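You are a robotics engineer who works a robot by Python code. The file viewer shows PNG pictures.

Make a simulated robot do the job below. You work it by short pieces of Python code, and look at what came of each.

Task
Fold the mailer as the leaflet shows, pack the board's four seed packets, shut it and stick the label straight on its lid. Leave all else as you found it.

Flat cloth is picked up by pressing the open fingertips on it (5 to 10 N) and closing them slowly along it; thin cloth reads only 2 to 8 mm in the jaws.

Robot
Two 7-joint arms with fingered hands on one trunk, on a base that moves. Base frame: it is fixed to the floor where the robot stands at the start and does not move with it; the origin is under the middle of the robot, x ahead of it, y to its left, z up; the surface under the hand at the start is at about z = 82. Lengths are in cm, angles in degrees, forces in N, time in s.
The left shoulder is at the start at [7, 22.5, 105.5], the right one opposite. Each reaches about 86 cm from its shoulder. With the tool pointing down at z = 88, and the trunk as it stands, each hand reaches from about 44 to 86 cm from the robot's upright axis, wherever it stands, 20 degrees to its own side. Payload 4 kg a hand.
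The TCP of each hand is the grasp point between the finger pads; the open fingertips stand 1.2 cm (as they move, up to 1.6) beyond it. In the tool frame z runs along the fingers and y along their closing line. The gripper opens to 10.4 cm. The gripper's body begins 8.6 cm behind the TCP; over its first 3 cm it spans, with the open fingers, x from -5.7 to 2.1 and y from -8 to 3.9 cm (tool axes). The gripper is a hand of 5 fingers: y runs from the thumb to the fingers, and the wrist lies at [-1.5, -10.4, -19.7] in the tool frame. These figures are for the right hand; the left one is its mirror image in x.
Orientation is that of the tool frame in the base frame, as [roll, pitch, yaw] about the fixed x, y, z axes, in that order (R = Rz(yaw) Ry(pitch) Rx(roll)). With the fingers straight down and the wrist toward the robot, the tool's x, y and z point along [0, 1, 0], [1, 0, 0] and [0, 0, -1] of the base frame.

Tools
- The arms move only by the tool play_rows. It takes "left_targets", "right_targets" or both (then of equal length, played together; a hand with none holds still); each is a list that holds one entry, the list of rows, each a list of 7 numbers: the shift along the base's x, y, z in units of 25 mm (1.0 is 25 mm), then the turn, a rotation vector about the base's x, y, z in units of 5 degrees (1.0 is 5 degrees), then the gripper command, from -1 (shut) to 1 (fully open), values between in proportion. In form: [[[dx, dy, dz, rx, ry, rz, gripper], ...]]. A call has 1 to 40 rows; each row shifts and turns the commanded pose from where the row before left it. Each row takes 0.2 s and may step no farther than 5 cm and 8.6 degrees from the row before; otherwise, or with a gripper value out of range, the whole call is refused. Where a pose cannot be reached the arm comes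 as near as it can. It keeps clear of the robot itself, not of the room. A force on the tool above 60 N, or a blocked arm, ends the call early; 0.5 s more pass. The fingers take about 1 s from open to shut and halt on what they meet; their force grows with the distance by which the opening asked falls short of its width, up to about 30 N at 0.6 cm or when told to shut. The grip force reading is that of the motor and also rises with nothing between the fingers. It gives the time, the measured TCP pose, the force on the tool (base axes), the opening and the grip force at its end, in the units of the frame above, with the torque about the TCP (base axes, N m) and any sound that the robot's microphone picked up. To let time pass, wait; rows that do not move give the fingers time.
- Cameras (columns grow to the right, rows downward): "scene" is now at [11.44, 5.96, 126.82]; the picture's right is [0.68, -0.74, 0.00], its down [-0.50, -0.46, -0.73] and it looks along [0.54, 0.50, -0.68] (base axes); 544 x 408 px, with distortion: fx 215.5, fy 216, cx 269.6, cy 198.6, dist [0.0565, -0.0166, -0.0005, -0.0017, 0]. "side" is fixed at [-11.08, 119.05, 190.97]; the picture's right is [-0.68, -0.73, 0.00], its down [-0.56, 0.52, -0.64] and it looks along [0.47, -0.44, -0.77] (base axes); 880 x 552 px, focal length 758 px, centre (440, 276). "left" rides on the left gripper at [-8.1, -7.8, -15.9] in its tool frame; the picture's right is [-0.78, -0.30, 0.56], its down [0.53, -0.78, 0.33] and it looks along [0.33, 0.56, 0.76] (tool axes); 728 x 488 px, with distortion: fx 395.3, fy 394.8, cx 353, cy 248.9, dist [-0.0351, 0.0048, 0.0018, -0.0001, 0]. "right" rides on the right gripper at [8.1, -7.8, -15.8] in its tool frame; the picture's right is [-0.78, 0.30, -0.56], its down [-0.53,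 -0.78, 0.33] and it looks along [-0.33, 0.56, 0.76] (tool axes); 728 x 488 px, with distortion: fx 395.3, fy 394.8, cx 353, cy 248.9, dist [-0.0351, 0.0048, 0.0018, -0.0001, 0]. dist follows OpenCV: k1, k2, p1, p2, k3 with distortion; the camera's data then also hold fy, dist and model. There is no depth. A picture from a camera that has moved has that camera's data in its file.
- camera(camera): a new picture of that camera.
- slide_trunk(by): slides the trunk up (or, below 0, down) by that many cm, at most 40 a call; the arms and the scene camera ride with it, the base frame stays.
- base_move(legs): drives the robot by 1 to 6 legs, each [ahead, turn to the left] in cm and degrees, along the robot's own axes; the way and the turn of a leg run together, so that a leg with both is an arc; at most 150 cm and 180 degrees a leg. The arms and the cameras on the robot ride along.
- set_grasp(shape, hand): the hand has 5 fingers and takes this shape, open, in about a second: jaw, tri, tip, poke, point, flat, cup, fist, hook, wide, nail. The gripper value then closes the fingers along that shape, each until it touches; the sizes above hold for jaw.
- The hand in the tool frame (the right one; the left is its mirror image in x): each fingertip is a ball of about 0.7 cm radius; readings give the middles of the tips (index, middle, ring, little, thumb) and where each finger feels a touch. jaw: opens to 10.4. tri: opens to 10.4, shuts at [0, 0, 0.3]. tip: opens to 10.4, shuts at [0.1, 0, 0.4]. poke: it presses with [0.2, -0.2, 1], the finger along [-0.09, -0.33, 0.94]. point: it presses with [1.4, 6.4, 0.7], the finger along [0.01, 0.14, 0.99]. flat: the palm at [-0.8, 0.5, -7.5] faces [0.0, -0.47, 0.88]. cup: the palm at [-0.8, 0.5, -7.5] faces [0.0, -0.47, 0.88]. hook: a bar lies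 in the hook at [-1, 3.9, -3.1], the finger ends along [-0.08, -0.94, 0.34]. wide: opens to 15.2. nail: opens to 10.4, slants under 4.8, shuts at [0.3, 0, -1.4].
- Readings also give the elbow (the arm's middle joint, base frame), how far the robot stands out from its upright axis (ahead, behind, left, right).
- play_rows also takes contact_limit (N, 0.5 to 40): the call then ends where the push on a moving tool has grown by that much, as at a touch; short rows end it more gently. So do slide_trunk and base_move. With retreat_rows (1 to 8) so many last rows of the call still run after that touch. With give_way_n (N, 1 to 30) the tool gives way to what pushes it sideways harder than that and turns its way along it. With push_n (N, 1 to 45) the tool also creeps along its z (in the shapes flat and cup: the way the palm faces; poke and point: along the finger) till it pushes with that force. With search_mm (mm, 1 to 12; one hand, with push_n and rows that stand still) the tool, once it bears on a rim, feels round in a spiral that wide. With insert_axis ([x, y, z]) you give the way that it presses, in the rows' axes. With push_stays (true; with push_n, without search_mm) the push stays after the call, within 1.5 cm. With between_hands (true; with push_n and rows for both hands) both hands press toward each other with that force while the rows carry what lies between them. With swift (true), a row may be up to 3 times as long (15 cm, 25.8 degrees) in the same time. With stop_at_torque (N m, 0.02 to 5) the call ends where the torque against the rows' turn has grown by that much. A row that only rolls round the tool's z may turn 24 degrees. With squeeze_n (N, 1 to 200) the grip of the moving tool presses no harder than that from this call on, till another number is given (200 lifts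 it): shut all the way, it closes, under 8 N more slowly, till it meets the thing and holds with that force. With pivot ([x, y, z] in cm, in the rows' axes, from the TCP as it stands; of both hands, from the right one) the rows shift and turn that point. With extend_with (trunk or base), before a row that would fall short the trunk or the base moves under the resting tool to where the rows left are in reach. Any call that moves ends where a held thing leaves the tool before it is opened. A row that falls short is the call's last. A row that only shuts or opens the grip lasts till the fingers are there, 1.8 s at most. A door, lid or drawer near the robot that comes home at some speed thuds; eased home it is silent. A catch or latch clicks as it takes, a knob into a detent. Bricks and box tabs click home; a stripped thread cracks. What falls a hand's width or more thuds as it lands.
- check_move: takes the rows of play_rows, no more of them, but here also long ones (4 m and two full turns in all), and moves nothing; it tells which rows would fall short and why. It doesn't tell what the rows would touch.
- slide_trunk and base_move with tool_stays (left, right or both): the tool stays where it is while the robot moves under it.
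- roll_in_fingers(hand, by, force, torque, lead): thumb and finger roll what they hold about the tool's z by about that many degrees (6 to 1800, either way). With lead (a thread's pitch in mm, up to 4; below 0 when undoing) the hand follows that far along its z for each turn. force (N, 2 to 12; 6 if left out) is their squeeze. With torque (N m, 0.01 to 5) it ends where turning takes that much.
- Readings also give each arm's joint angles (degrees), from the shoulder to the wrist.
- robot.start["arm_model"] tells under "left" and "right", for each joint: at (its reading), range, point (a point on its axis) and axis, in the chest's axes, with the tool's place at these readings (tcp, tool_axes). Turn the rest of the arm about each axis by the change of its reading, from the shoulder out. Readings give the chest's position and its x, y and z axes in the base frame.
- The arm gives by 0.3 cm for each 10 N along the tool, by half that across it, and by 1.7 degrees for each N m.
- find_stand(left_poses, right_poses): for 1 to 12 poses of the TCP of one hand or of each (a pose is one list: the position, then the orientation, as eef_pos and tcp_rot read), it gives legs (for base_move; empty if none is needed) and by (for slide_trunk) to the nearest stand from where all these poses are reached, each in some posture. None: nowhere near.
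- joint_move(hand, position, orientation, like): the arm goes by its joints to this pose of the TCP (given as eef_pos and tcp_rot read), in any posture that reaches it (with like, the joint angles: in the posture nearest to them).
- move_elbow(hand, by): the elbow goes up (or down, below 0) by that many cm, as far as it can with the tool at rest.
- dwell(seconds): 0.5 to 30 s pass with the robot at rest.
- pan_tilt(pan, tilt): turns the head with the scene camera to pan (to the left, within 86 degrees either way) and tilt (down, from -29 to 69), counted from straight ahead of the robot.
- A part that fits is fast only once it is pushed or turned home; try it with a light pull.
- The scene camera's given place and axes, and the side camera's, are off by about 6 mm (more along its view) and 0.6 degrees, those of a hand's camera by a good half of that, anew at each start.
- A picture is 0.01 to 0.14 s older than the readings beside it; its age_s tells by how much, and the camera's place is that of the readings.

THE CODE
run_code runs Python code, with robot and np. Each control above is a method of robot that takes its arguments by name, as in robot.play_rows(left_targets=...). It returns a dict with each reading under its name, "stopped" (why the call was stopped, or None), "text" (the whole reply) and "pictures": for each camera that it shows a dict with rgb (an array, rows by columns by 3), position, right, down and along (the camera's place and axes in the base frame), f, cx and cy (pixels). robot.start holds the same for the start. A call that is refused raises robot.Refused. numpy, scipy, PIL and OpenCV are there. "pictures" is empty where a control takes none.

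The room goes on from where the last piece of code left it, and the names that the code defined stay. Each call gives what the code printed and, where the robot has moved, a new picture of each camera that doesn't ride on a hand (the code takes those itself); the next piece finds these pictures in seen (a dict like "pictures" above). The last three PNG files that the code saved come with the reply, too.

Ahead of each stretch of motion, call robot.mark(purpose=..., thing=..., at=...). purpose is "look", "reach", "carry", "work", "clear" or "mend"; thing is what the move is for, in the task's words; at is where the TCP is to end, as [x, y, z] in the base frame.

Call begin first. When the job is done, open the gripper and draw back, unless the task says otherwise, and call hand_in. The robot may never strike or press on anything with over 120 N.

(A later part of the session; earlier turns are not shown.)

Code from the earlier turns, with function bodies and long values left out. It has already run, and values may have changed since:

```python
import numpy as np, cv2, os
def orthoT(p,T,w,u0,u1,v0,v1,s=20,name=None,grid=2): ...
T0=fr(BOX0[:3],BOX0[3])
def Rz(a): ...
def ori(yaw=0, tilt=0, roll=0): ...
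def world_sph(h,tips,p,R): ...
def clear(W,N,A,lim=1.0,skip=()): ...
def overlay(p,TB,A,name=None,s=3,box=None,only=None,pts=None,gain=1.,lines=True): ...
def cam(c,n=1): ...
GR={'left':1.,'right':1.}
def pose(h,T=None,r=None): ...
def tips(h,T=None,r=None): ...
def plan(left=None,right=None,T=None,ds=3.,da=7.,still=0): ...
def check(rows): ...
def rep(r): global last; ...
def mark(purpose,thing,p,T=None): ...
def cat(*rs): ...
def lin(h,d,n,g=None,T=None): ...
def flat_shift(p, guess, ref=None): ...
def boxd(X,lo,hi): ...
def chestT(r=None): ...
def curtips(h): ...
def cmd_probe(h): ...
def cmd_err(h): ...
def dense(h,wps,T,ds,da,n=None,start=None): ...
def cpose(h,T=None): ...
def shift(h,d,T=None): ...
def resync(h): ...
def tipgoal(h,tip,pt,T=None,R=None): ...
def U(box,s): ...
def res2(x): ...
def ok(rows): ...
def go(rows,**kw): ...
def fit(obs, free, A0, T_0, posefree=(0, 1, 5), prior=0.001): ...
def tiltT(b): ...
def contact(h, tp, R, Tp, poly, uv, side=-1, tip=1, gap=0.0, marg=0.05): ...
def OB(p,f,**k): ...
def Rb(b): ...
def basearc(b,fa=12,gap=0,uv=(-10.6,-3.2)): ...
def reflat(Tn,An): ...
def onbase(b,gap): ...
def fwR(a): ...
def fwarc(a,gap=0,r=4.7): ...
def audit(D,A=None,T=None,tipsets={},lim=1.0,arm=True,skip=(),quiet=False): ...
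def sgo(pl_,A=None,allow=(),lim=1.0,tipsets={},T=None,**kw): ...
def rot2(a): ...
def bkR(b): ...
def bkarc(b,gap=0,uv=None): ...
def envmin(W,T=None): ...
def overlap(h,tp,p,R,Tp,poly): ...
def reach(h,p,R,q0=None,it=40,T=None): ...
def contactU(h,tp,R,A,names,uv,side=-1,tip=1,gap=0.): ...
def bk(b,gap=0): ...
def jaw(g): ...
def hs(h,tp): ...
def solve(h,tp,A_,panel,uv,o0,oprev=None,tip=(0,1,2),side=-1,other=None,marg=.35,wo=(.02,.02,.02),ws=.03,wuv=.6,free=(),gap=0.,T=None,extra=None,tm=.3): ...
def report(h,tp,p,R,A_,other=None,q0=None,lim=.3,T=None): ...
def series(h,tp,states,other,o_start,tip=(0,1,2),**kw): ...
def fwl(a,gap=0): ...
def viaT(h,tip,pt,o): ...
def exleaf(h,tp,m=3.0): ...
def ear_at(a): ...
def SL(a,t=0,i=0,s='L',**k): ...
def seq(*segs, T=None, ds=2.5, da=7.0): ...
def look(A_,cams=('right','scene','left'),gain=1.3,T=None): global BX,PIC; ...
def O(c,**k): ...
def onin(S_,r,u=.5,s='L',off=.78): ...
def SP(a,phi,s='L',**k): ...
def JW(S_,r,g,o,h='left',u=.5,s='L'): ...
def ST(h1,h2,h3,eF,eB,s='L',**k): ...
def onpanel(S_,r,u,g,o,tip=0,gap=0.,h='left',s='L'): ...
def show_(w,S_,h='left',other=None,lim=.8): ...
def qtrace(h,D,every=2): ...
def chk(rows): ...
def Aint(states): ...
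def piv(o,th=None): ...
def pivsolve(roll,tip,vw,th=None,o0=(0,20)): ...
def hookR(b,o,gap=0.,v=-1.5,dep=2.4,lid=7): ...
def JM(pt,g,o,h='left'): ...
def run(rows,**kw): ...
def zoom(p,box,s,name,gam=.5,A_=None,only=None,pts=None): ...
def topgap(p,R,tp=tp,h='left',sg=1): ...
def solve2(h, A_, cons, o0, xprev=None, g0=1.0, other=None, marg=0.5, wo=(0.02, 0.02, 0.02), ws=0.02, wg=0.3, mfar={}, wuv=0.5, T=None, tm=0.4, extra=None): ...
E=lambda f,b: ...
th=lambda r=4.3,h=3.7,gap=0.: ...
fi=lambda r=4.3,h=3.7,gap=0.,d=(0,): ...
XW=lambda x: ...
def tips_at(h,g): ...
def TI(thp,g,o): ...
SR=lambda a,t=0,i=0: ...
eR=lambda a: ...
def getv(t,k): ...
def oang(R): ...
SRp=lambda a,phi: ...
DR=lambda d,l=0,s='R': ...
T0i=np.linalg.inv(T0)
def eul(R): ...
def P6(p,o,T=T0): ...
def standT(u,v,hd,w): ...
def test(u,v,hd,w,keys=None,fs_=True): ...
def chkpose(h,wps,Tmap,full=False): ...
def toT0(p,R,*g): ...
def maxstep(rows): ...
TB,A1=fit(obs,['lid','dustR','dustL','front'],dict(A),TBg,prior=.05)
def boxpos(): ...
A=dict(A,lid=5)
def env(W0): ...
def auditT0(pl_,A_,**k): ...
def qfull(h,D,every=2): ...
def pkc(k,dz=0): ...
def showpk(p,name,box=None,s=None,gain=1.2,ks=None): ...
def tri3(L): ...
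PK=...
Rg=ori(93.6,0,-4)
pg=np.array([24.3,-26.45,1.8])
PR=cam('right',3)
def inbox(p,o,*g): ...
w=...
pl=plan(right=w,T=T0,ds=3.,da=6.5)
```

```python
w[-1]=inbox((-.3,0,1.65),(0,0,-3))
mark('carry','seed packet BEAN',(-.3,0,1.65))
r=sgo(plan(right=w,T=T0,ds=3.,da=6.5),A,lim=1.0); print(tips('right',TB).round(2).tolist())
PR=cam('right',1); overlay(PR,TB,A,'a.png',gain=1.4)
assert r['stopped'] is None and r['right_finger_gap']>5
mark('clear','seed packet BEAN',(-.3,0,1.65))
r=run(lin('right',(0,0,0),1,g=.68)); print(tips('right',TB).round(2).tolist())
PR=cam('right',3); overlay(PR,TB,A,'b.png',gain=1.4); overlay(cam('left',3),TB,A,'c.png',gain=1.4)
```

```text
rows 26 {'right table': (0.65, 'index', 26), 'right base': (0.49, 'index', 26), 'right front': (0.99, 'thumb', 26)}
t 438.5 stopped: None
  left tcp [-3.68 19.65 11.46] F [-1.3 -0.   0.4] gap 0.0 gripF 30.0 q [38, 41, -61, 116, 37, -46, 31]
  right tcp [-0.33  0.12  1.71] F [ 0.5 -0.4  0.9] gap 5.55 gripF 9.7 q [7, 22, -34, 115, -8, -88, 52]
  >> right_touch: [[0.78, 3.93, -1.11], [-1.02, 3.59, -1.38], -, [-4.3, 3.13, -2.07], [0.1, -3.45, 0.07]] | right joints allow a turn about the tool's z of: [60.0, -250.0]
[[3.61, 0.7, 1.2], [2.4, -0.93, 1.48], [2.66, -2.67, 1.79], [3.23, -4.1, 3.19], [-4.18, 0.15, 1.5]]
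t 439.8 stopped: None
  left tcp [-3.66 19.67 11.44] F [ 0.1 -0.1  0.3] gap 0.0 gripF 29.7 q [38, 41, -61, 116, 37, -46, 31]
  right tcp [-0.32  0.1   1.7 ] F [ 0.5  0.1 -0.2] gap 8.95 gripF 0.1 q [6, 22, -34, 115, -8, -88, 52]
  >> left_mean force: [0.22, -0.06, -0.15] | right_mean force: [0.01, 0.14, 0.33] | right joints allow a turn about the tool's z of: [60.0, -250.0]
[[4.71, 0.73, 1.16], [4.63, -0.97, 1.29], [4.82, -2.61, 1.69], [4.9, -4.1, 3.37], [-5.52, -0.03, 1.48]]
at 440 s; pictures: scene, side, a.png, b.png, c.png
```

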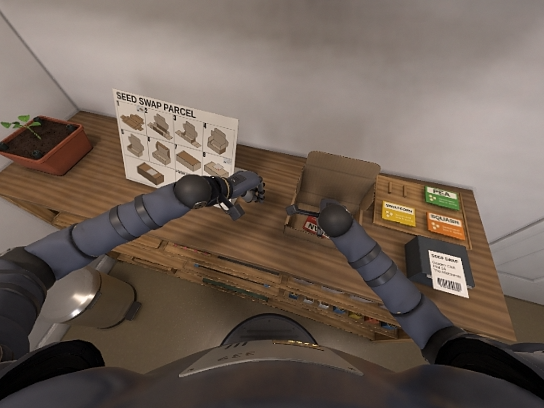

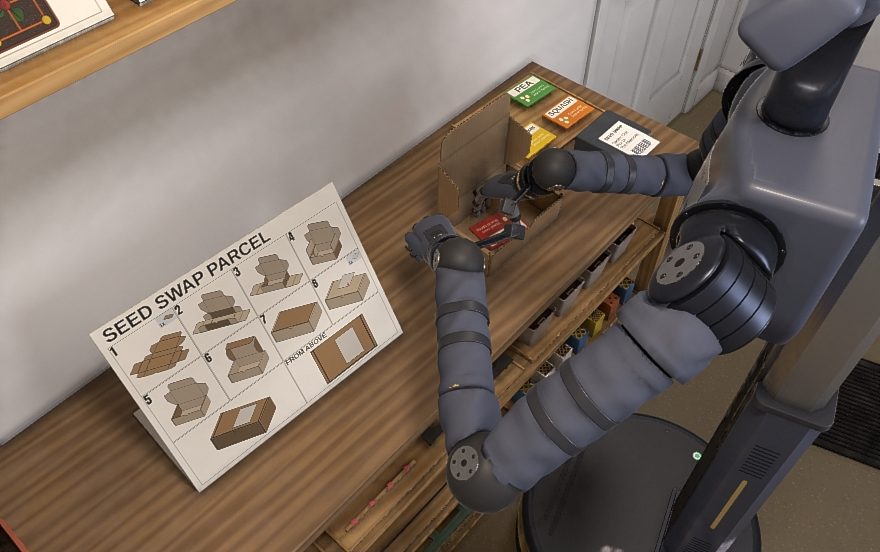

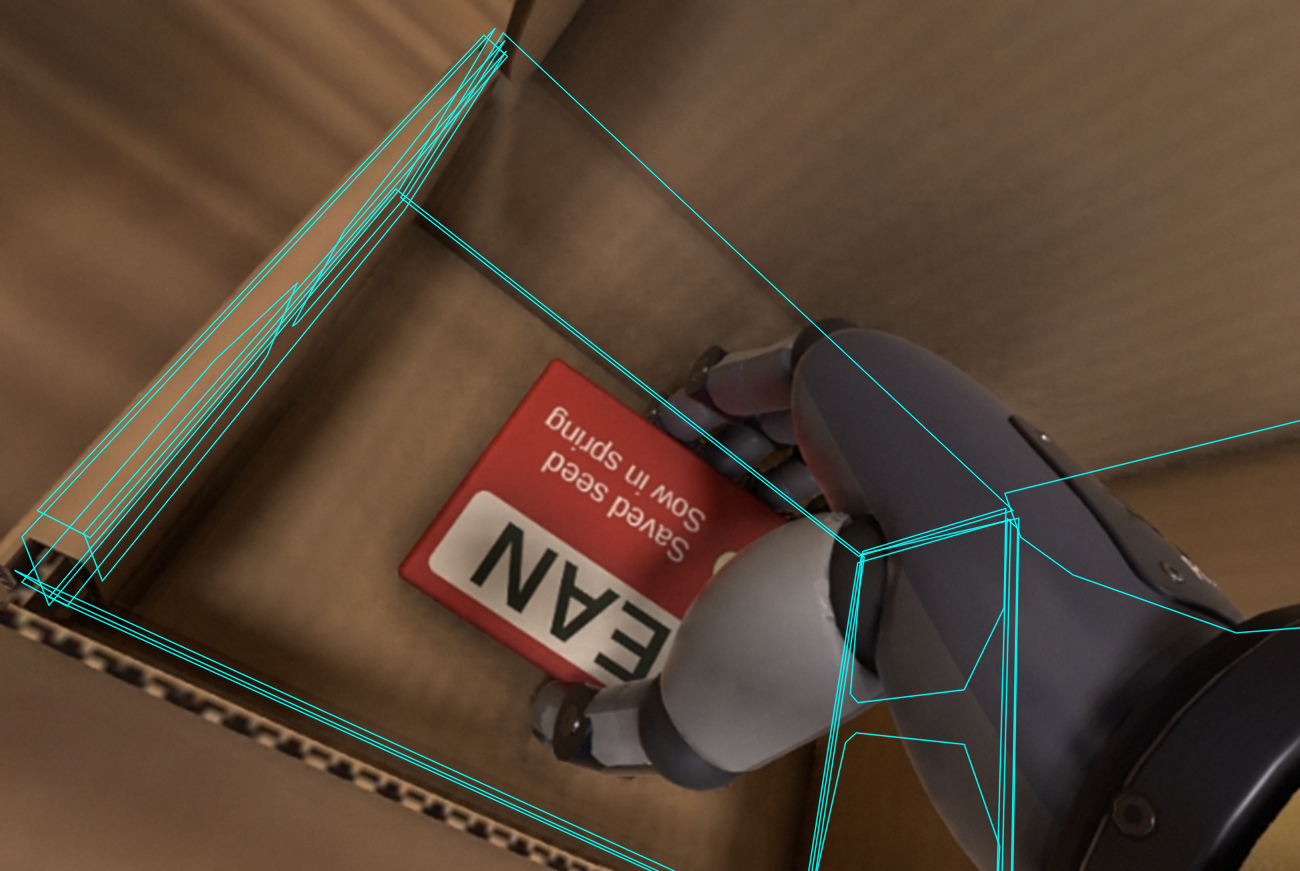

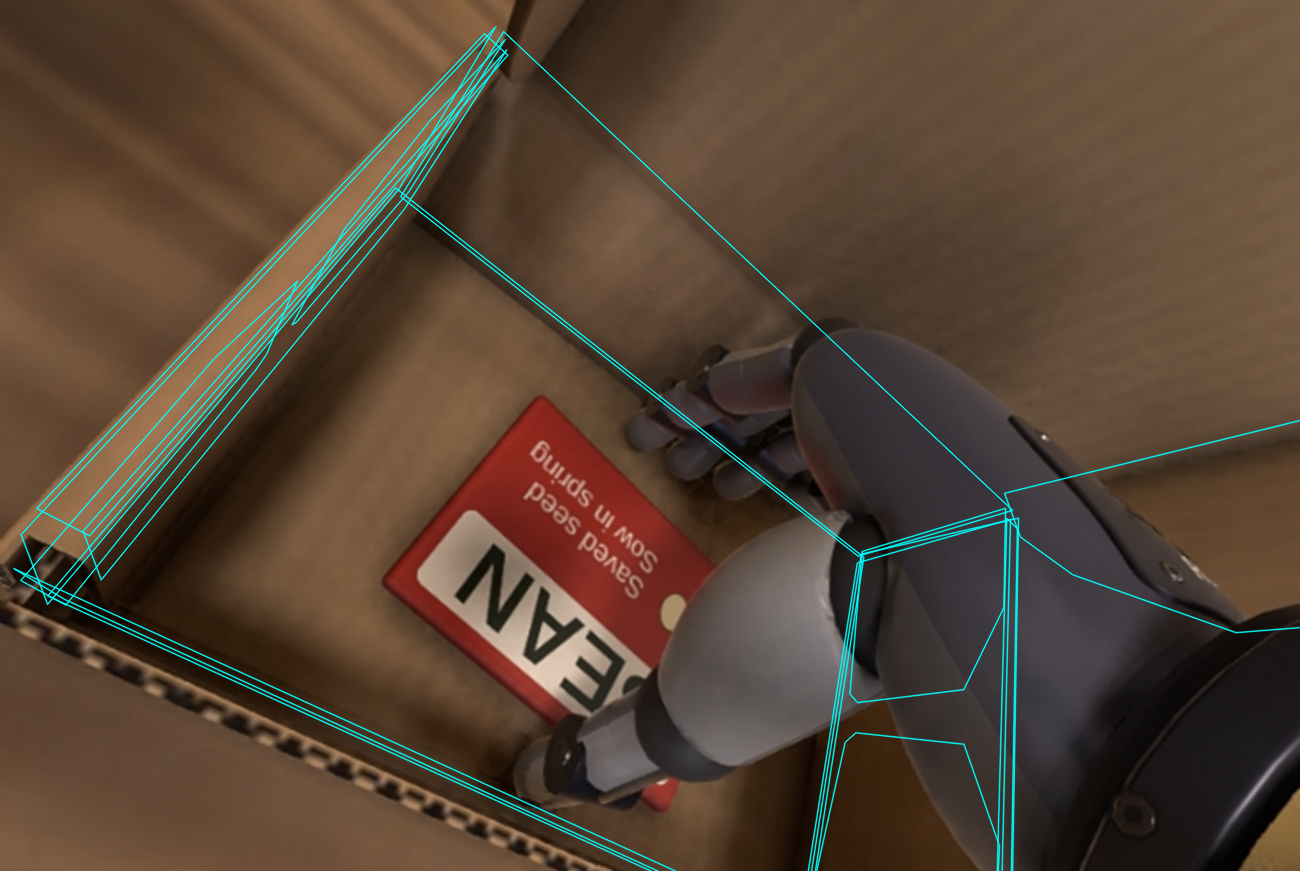

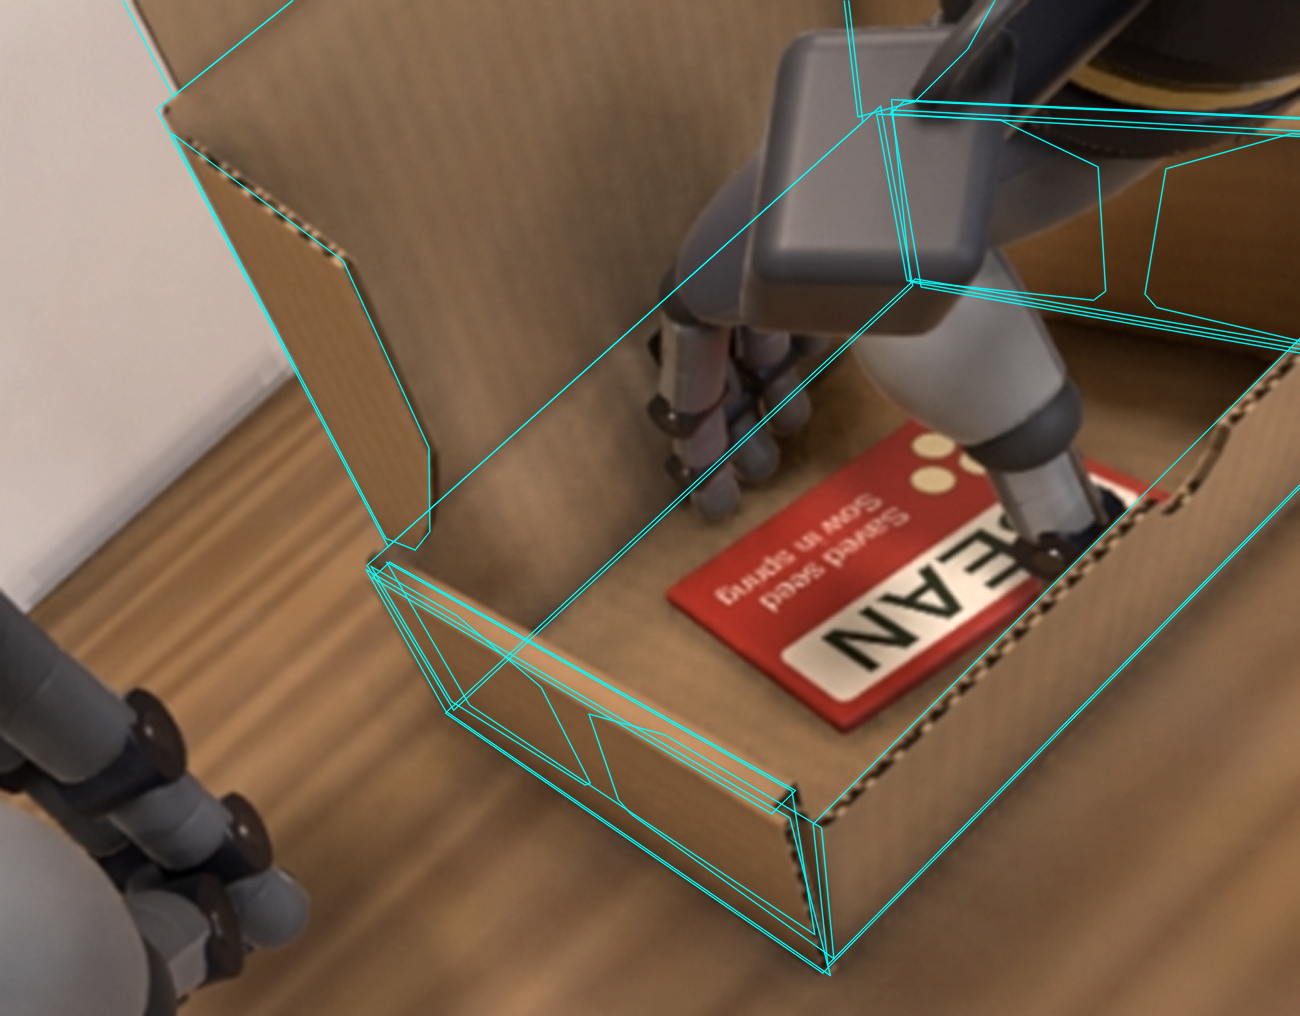

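```python
mark('clear','seed packet BEAN',(-.3,0,9.7))
r=robot.slide_trunk(by=8,tool_stays='left'); rep(r); resync('right'); print(cmd_err('left'),cpose('right',T0)[0].round(2),(T0i@chestT())[:3,3].round(1))
gO=.68
wout=[((-.3,-4.5,9.8),ori(6,-2,0)),((-3.2,-9,9.9),ori(12,-3,0)),((-3.4,-19,10.2),ori(14,-3,0)),((-.5,-25.5,11.5),ori(12,-2,0)),((9,-32.5,11.5),ori(5,0,0)),((22.5,-39.2,8),ori(-4,0,-1),.8)]
pl=plan(right=wout,T=T0,ds=3.6,da=7.5,still=1); qfull('right',pl[1],3); print(audit(pl[1],A,lim=2,tipsets={'right':jaw})[0],chk(pl[0]),maxstep(pl[0]))
```

```text
t 441.8 stopped: None
  left tcp [-3.64 19.66 11.41] F [-0.1 -0.1 -0.1] gap 0.0 gripF 29.9 q [32, 38, -64, 106, 32, -36, 28]
  right tcp [-0.3   0.03  9.65] F [-0.  -0.1  0.2] gap 8.86 gripF 0.1 q [7, 22, -34, 116, -8, -89, 53]
  >> right_touch: [-, [-1.05, 6.97, -3.93], -, -, -]
[ 0. -0. -0.] [ 4.03 -2.22  9.62] [-44.3   1.5  52.5]
   [7, 21, -34, 116, -10, -89, 53] elb [-23. -27.  22.] 0.0
   [-9, 41, -28, 131, 4, -77, 50] elb [-28. -39.  27.] 0.0
   [-29, 63, -11, 132, 15, -56, 56] elb [-29. -48.  38.] 0.0
   [-46, 74, 9, 123, 26, -42, 57] elb [-27. -50.  45.] 0.0
   [-23, 78, -8, 105, 37, -35, 52] elb [-23. -50.  45.] 0.0
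   [8, 65, -23, 81, 47, -40, 31] elb [-20. -46.  38.] 0.0
rows 16 {'right lid': (0.29, 'middle', 0), 'right dustR': (1.68, 'middle', 4)}
[] every row is in reach [('right_targets', 3.4, 5.8, 17)]
at 442 s; pictures: scene, side
```

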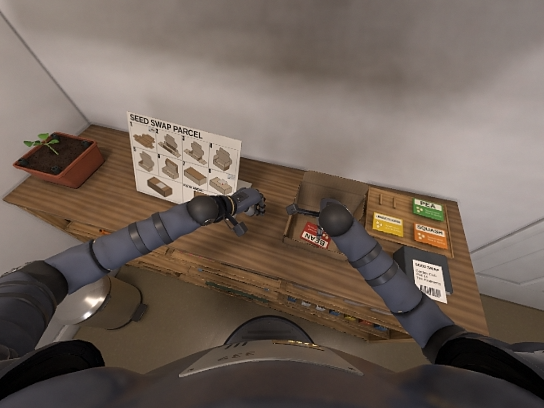

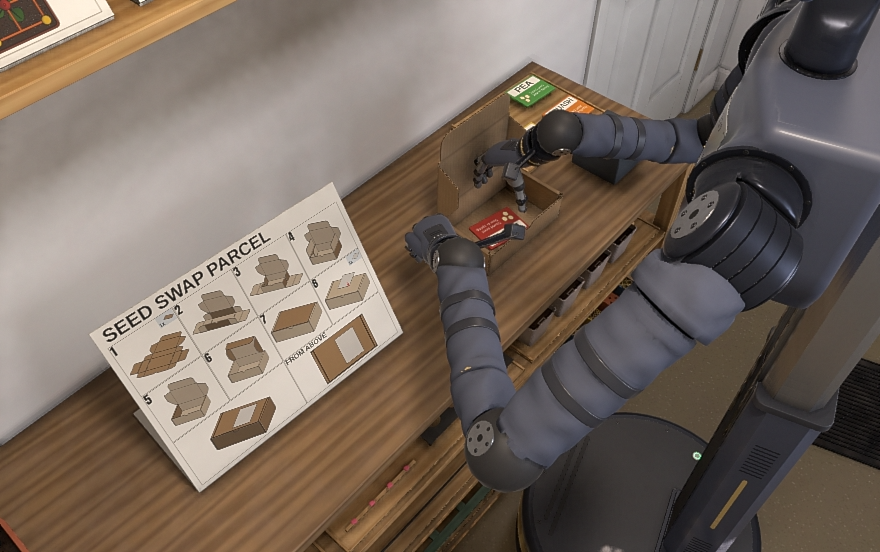

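```python
mark('reach','seed packet PEA',wout[-1][0],T0)
r=go(pl[0]); print(pose('right',T0)[0].round(2))
PR=cam('right',3); BX={'right':showpk(PR,'a.png',box=(60,60,560,488),s=2.5)}; print(BX)
```

```text
t 445.6 stopped: None
  left tcp [-3.72 19.65 11.47] F [ 0.3 -0.4  0. ] gap 0.0 gripF 30.0 q [32, 38, -64, 106, 32, -36, 28]
  right tcp [ 19.05 -36.5    8.21] F [-0.6 -0.5 -0.1] gap 9.44 gripF 0.0 q [15, 59, -22, 70, 50, -42, 20]
  >> right joints allow a turn about the tool's z of: [110.0, -60.0]
[ 22.39 -39.29   8.21]
{'right': ((60, 60, 560, 488), 2.5)}
at 446 s; pictures: scene, side, a.png
```

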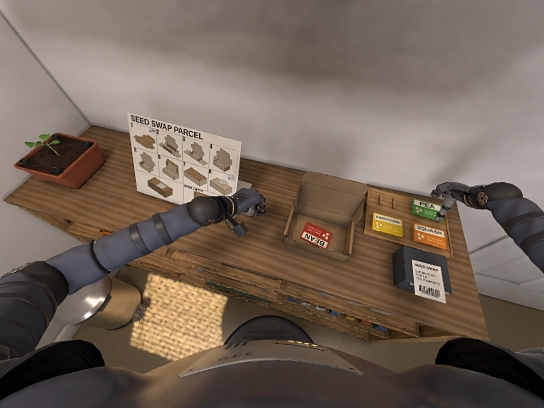

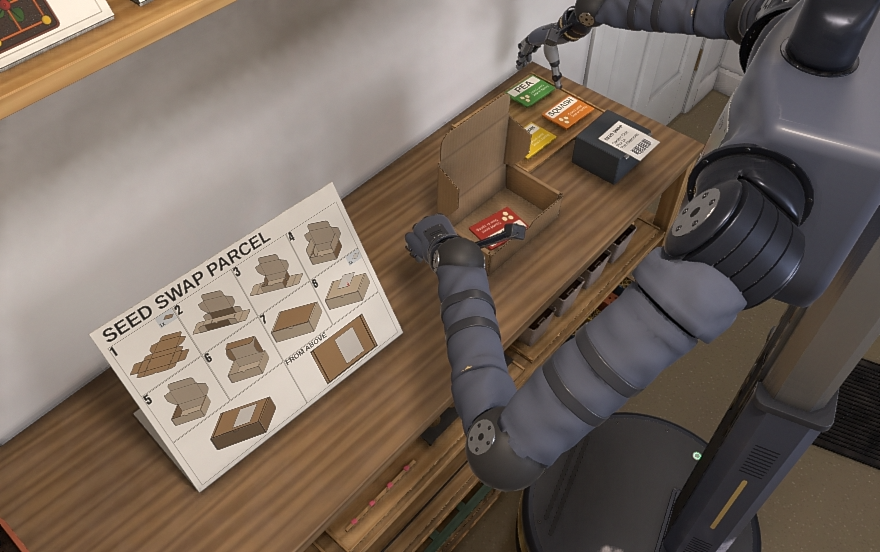

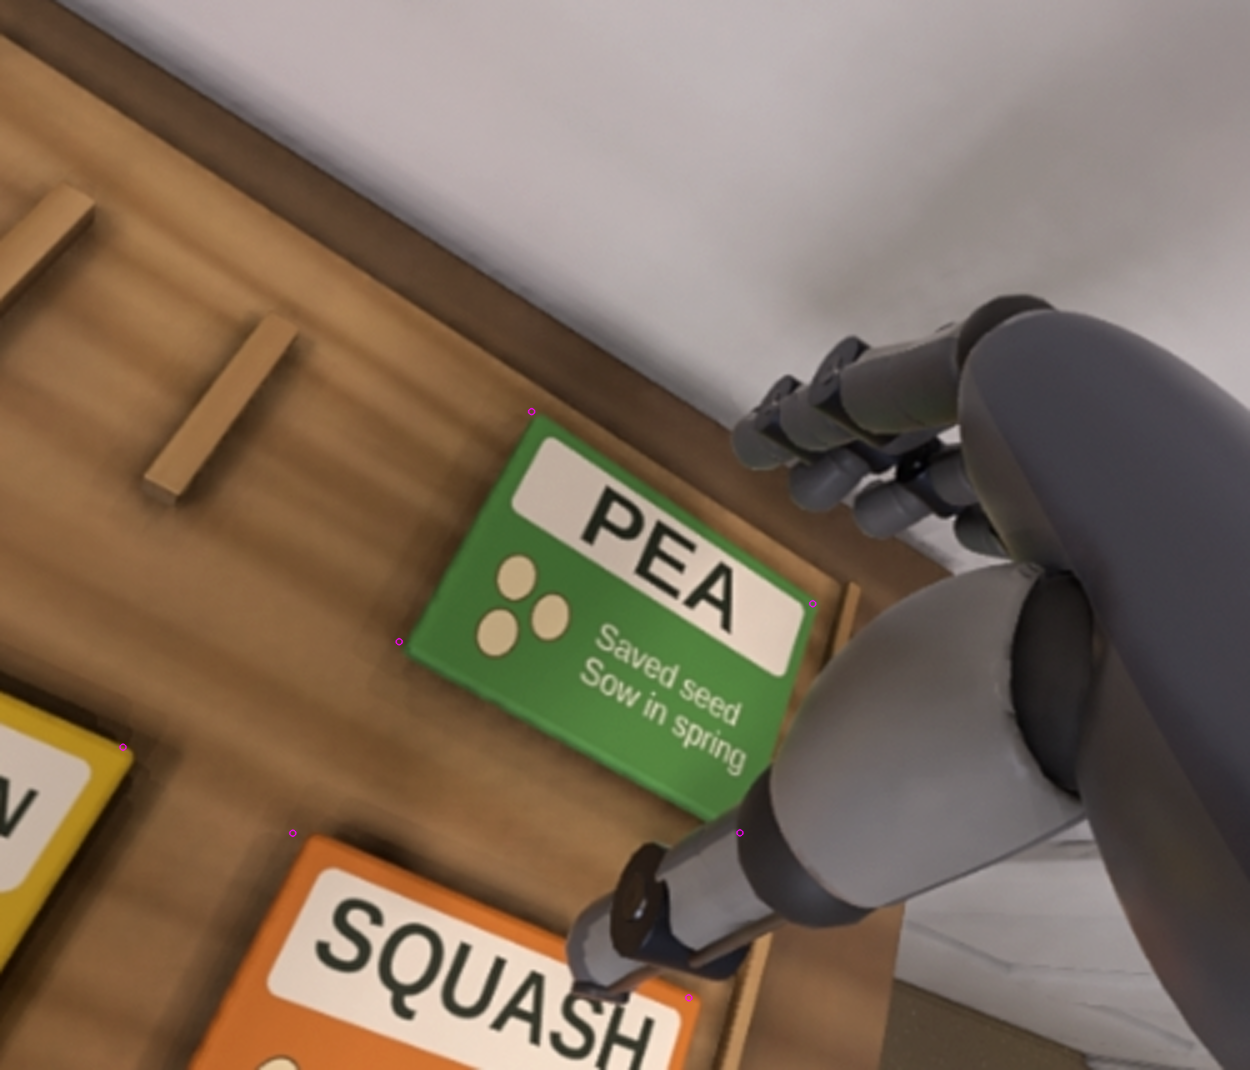

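```python
def pick(k,dv=.2,roll=-1.5,wz=2.12,g0=.72):
    c,y=PK[k]; R=ori(y,0,roll); p=np.array([c[0],c[1],wz])+Rz(y)@np.array([0,dv,0])
    pl=seq(dict(right=[(p+(-.15,0,2.2),R,g0)],ds=2.4),dict(right=[(p+(0,0,.5),R,g0)],n=1),dict(right=[(p,R,g0)],n=1),T=T0)
    bad,wst=audit(pl[1],A,lim=1.,tipsets={'right':jaw}); assert not [b for b in bad if b!='right board'],bad
    mark('reach','seed packet '+k,p,T0); r=go(pl[0]); print(pose('right',T0)[0].round(2),tips('right',T0).round(2).tolist())
    assert r['stopped'] is None and np.linalg.norm(r['right_ft_force'])<4
    r=run(cat(lin('right',(0,0,0),1,g=-1),lin('right',(0,0,0),1,g=-1)),squeeze_n=10); print(tips('right',T0).round(2).tolist())
    assert r['right_finger_gap']>5.2
    mark('carry','seed packet '+k,p+(-.5,0,3.2),T0); r=go(plan(right=[(p+(0,0,1.1),R),(p+(-.5,0,3.2),R)],T=T0,ds=1.2)[0]); print(tips('right',T0).round(2).tolist())
    return showpk(cam('right',3),'a.png',box=(60,60,560,488),s=2.5)
PK['PEA']=(np.array([24.85,-40.0,1.9]),-4.3); pick('PEA')
```

```text
rows 4 {'right board': (-0.05, 'middle', 4), 'right pkPEA': (0.89, 'index', 4)}
t 446.8 stopped: None
  left tcp [-3.65 19.65 11.44] F [ 0.3 -0.4 -0.3] gap 0.0 gripF 30.1 q [32, 38, -64, 106, 32, -36, 28]
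  right tcp [ 21.45 -36.99   2.17] F [ 1.1 -0.5 -0.4] gap 8.93 gripF 0.0 q [24, 49, -26, 51, 52, -35, 7]
  >> right_touch: [[0.63, 4.05, 0.12], -, -, -, [0.05, -3.19, 0.37]] | right joints allow a turn about the tool's z of: [80.0, 0.0]
[ 24.78 -39.85   2.17] [[29.38, -39.61, 1.54], [29.55, -41.32, 1.76], [29.87, -43.01, 2.13], [29.63, -44.51, 3.73], [20.68, -39.49, 1.79]]
t 448.9 stopped: None
  left tcp [-3.66 19.66 11.45] F [ 0.1  0.1 -0.1] gap 0.0 gripF 29.8 q [32, 38, -64, 106, 32, -36, 28]
  right tcp [ 21.44 -36.96   2.22] F [0.4 0.8 1.1] gap 8.0 gripF 9.7 q [24, 49, -26, 51, 52, -35, 7]
  >> left_mean force: [-0.13, -0.23, -0.12] | right_mean force: [-0.03, 0.01, 0.18] | right_touch: [-, [-1.13, 3.03, 0.42], -, -, [-0.05, -4.16, 0.2]] | right joints allow a turn about the tool's z of: [80.0, 0.0]
[[29.32, -39.51, 1.54], [28.13, -41.15, 1.73], [28.18, -42.84, 2.23], [28.34, -44.34, 3.42], [20.14, -39.42, 1.87]]
t 449.9 stopped: None
  left tcp [-3.65 19.65 11.45] F [-0.2  0.1  0.1] gap 0.0 gripF 30.0 q [32, 38, -64, 106, 32, -36, 28]
  right tcp [ 20.92 -36.95   5.43] F [-1.2  0.6  0. ] gap 8.06 gripF 9.2 q [21, 53, -24, 60, 50, -39, 13]
  >> right_touch: [-, [-1.15, 2.94, 0.37], -, -, [0.01, -4.16, 0.27]] | right joints allow a turn about the tool's z of: [90.0, -40.0]
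[[28.61, -39.47, 4.79], [27.61, -41.12, 4.95], [27.66, -42.81, 5.45], [27.82, -44.31, 6.64], [19.48, -39.51, 5.03]]
at 450 s; pictures: scene, side, a.png
```

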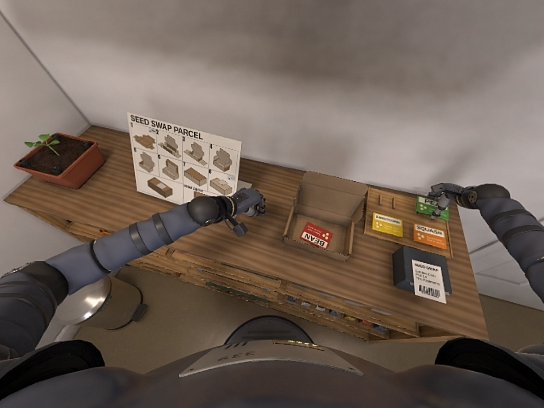

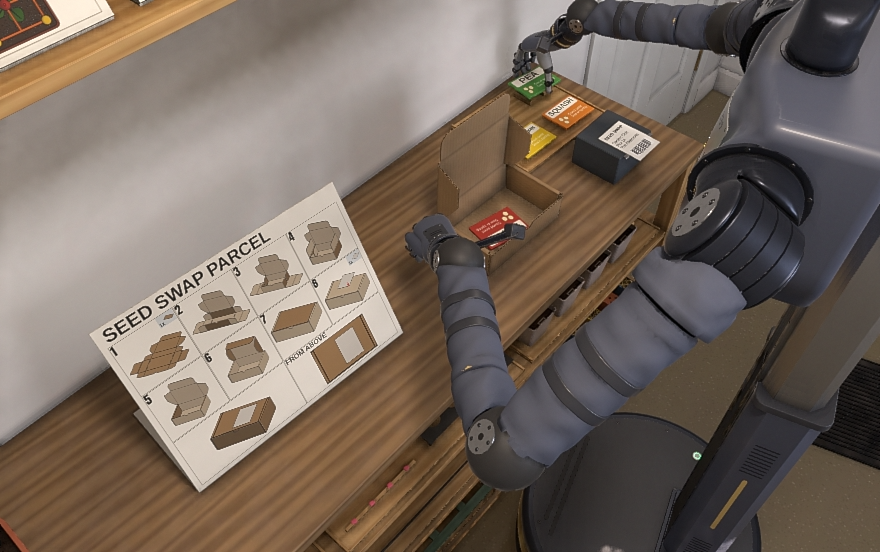

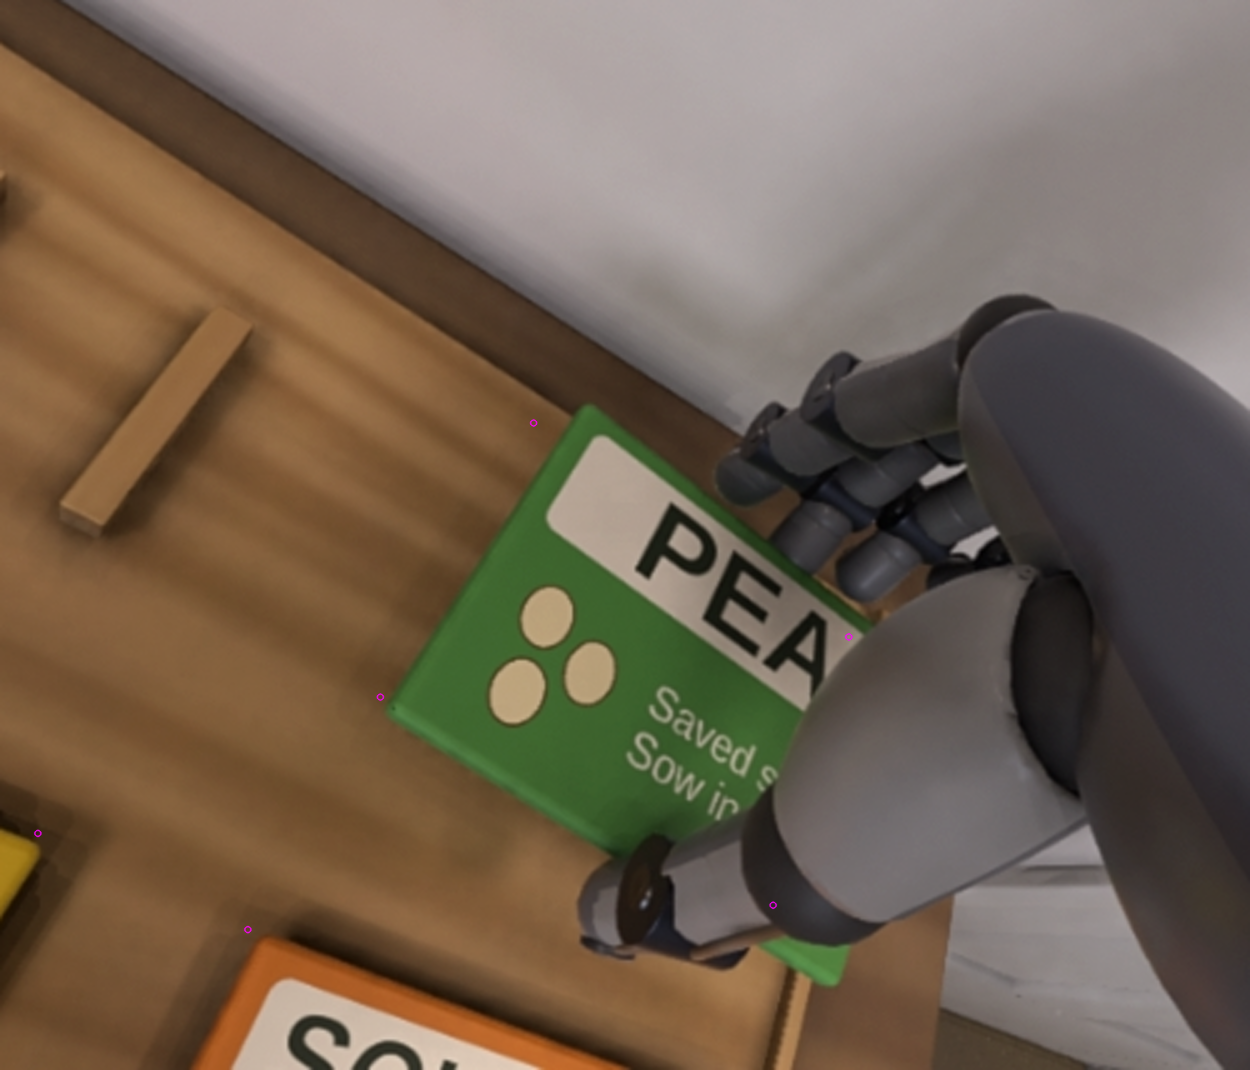

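```python
import inspect
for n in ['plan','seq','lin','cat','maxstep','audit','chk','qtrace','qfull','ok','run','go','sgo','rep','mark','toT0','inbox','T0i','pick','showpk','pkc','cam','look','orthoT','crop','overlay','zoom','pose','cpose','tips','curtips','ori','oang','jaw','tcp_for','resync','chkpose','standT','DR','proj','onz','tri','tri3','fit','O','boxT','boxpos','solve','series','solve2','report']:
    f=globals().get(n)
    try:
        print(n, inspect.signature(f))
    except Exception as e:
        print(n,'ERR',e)
print(A); print(PK); print(GR)
print(wout)
```

```text
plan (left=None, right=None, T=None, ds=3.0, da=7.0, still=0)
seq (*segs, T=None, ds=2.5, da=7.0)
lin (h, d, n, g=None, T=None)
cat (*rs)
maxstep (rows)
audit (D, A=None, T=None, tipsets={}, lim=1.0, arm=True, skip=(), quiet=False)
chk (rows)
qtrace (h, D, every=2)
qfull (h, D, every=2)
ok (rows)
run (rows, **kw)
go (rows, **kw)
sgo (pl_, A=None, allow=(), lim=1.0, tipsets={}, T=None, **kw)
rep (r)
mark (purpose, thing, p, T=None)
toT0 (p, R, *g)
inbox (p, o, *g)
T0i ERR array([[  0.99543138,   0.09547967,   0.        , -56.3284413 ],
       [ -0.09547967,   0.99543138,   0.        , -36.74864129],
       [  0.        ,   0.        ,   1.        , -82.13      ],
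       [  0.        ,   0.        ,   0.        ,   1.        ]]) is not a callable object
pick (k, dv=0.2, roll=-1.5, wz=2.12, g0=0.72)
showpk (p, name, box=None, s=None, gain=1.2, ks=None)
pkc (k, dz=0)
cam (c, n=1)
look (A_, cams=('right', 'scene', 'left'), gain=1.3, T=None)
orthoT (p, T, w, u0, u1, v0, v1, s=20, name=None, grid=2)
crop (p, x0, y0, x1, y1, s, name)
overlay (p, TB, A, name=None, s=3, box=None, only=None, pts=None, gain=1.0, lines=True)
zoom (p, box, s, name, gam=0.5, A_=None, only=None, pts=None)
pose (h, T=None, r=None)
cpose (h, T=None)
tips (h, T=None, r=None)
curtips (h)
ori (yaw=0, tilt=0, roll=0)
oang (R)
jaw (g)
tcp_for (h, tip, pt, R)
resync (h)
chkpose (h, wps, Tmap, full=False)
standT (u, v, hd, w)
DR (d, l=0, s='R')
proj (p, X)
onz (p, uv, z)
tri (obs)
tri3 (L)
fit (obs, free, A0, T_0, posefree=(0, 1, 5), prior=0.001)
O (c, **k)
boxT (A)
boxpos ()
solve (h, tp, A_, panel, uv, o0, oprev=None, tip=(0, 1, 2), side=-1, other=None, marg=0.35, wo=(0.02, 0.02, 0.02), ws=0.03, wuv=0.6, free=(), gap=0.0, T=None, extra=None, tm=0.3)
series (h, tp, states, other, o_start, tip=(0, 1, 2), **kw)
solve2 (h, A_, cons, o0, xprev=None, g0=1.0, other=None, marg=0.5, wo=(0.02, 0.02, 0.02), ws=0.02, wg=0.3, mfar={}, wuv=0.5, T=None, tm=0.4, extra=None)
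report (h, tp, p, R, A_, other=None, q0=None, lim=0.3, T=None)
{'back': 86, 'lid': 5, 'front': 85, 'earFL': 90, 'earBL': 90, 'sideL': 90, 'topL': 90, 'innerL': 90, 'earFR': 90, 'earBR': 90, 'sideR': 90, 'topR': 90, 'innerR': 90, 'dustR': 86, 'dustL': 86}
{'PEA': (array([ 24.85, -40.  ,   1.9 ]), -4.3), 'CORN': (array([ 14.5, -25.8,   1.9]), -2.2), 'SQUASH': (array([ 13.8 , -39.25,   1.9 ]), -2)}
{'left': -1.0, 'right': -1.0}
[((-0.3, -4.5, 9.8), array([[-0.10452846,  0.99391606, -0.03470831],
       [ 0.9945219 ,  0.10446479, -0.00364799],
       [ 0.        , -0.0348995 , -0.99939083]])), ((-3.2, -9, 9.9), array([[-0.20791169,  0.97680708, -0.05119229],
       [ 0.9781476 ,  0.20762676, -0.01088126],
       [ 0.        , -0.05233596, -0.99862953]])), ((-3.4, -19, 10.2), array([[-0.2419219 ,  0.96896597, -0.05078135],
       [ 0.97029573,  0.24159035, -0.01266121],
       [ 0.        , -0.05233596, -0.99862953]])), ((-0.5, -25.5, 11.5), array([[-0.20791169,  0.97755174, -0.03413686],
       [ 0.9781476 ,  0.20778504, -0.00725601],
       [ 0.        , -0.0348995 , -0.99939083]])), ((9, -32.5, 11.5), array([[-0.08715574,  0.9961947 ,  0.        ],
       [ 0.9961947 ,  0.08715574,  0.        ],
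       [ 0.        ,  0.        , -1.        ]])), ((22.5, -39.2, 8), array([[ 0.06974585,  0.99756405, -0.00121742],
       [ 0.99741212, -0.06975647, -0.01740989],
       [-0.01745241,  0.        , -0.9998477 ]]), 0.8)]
at 450 s; pictures: none, as the robot has not moved
```

```python
import dis
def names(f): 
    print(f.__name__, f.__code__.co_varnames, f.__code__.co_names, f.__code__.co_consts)
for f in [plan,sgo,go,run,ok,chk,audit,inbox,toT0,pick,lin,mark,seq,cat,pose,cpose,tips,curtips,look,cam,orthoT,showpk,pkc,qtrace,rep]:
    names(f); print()
print(inbox((-.9,0,8),(0,0,-1.5)))
print(pick('SQUASH'))
```

```text
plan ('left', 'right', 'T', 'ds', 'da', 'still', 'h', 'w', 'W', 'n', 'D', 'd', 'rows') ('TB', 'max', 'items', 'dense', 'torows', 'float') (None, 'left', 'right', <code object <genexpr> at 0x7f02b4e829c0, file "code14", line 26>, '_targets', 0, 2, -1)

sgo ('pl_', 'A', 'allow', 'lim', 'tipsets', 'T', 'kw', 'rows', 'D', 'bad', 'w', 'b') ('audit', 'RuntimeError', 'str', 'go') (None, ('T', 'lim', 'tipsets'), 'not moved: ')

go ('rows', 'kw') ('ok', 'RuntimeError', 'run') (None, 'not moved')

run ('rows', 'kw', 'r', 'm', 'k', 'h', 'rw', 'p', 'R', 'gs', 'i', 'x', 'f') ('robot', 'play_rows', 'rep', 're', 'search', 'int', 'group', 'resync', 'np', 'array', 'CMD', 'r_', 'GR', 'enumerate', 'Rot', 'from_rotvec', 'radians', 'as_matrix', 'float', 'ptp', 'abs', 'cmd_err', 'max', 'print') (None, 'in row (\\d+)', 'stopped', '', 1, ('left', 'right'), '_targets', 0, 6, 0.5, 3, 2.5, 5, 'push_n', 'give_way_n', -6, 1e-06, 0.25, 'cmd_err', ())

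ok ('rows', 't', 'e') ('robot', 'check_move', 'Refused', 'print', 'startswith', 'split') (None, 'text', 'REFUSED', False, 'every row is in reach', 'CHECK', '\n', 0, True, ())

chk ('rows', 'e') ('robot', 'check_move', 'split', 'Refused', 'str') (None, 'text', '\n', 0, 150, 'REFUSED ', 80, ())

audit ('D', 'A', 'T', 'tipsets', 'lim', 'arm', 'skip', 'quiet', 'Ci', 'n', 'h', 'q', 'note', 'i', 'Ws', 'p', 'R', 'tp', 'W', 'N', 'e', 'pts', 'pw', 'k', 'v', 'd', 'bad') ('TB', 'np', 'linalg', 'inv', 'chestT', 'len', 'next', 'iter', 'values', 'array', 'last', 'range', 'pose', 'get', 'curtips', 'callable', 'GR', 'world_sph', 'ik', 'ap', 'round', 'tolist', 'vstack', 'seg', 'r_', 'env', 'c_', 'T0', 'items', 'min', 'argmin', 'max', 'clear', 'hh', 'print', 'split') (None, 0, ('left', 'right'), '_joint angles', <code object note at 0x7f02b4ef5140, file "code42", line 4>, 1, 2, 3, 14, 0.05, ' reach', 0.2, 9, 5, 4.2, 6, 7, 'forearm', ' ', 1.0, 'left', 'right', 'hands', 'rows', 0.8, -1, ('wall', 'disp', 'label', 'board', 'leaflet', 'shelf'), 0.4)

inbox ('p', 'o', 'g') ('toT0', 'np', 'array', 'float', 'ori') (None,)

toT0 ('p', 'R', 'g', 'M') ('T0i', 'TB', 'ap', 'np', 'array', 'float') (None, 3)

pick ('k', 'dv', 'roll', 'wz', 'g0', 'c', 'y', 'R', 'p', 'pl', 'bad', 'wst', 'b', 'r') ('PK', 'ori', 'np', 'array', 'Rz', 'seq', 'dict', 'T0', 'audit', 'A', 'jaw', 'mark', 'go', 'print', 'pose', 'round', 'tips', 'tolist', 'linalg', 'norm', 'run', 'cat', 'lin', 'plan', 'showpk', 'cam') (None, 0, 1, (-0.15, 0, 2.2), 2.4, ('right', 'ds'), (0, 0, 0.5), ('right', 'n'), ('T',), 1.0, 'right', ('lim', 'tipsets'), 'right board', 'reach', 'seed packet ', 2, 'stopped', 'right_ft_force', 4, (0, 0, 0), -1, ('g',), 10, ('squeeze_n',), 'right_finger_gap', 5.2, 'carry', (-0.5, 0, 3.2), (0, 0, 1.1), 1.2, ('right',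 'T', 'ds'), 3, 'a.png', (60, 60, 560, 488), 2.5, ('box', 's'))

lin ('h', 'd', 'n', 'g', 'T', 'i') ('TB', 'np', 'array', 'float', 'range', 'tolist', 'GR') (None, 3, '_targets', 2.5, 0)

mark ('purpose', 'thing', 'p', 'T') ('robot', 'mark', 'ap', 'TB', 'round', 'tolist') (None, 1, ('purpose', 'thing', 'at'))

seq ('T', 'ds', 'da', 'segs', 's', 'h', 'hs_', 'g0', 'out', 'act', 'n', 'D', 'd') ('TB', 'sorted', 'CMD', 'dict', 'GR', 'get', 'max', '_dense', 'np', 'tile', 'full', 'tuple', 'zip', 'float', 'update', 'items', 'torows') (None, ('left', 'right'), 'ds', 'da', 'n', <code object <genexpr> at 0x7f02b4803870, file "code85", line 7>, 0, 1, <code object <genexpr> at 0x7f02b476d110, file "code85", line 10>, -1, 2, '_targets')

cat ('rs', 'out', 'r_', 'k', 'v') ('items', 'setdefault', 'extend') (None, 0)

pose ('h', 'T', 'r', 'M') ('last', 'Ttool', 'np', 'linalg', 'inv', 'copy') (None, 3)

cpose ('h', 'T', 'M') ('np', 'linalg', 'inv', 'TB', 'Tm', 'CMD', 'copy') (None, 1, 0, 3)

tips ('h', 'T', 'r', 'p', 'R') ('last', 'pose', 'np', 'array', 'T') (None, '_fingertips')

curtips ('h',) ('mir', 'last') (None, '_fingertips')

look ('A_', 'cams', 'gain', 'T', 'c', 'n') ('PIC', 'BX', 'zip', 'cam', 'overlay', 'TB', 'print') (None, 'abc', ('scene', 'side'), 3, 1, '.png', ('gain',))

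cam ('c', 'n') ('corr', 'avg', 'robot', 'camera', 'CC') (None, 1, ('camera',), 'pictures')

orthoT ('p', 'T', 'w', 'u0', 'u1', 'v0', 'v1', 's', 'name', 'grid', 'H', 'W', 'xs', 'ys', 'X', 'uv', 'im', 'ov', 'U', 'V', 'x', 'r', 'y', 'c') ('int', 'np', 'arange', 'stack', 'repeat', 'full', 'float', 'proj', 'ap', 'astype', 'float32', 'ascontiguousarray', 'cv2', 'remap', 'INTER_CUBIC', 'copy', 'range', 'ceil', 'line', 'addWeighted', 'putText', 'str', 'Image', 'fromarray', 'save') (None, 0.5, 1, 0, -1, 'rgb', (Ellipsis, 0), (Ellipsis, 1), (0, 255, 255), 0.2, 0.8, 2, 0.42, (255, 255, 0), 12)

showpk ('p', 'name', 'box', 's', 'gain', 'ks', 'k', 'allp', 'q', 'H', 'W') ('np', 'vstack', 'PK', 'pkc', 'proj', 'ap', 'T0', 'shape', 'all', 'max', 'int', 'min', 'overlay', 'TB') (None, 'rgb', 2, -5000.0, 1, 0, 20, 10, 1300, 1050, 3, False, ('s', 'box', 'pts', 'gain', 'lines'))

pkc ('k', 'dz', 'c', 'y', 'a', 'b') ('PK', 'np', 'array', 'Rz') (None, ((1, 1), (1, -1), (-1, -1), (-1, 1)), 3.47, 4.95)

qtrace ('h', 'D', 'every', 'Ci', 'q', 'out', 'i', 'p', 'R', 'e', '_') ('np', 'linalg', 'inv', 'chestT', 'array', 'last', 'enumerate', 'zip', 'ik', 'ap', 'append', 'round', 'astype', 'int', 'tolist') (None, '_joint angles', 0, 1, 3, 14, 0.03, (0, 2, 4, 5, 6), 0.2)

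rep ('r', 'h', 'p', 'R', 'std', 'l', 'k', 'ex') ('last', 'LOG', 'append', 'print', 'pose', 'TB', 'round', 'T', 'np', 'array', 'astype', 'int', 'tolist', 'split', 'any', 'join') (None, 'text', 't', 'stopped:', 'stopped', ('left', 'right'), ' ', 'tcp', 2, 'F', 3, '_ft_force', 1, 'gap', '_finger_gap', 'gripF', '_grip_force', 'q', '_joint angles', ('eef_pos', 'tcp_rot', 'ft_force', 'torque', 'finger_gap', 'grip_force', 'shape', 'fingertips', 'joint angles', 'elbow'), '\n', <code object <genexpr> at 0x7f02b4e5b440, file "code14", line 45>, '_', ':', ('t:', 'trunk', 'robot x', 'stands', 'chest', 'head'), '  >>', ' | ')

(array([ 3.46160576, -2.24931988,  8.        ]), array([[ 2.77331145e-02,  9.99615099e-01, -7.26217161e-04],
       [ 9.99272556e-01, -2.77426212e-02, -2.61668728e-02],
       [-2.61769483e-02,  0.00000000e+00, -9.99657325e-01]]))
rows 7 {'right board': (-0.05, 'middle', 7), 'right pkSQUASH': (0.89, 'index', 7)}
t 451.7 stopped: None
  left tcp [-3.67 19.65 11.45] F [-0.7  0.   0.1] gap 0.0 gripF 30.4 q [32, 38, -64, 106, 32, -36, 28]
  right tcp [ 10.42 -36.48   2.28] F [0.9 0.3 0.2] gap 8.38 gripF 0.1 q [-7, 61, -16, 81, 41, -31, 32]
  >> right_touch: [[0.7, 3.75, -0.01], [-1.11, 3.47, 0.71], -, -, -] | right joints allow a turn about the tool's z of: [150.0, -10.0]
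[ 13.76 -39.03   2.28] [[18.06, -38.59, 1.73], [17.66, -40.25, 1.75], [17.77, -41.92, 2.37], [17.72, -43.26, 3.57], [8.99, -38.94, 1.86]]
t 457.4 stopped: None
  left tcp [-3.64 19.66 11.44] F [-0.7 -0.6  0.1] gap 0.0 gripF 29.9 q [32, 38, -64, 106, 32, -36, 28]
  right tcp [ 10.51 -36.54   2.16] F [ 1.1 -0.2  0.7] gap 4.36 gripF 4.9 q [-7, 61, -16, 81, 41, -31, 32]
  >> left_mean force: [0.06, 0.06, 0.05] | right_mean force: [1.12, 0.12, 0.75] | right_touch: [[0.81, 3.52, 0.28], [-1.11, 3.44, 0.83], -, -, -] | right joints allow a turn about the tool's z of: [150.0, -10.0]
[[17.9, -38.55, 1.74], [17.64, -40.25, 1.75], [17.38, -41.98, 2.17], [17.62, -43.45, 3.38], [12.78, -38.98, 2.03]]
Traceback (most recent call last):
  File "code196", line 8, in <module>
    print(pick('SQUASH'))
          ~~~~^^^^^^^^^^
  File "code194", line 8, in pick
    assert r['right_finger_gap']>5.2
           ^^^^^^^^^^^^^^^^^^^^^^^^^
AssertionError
at 458 s; pictures: scene, side
```

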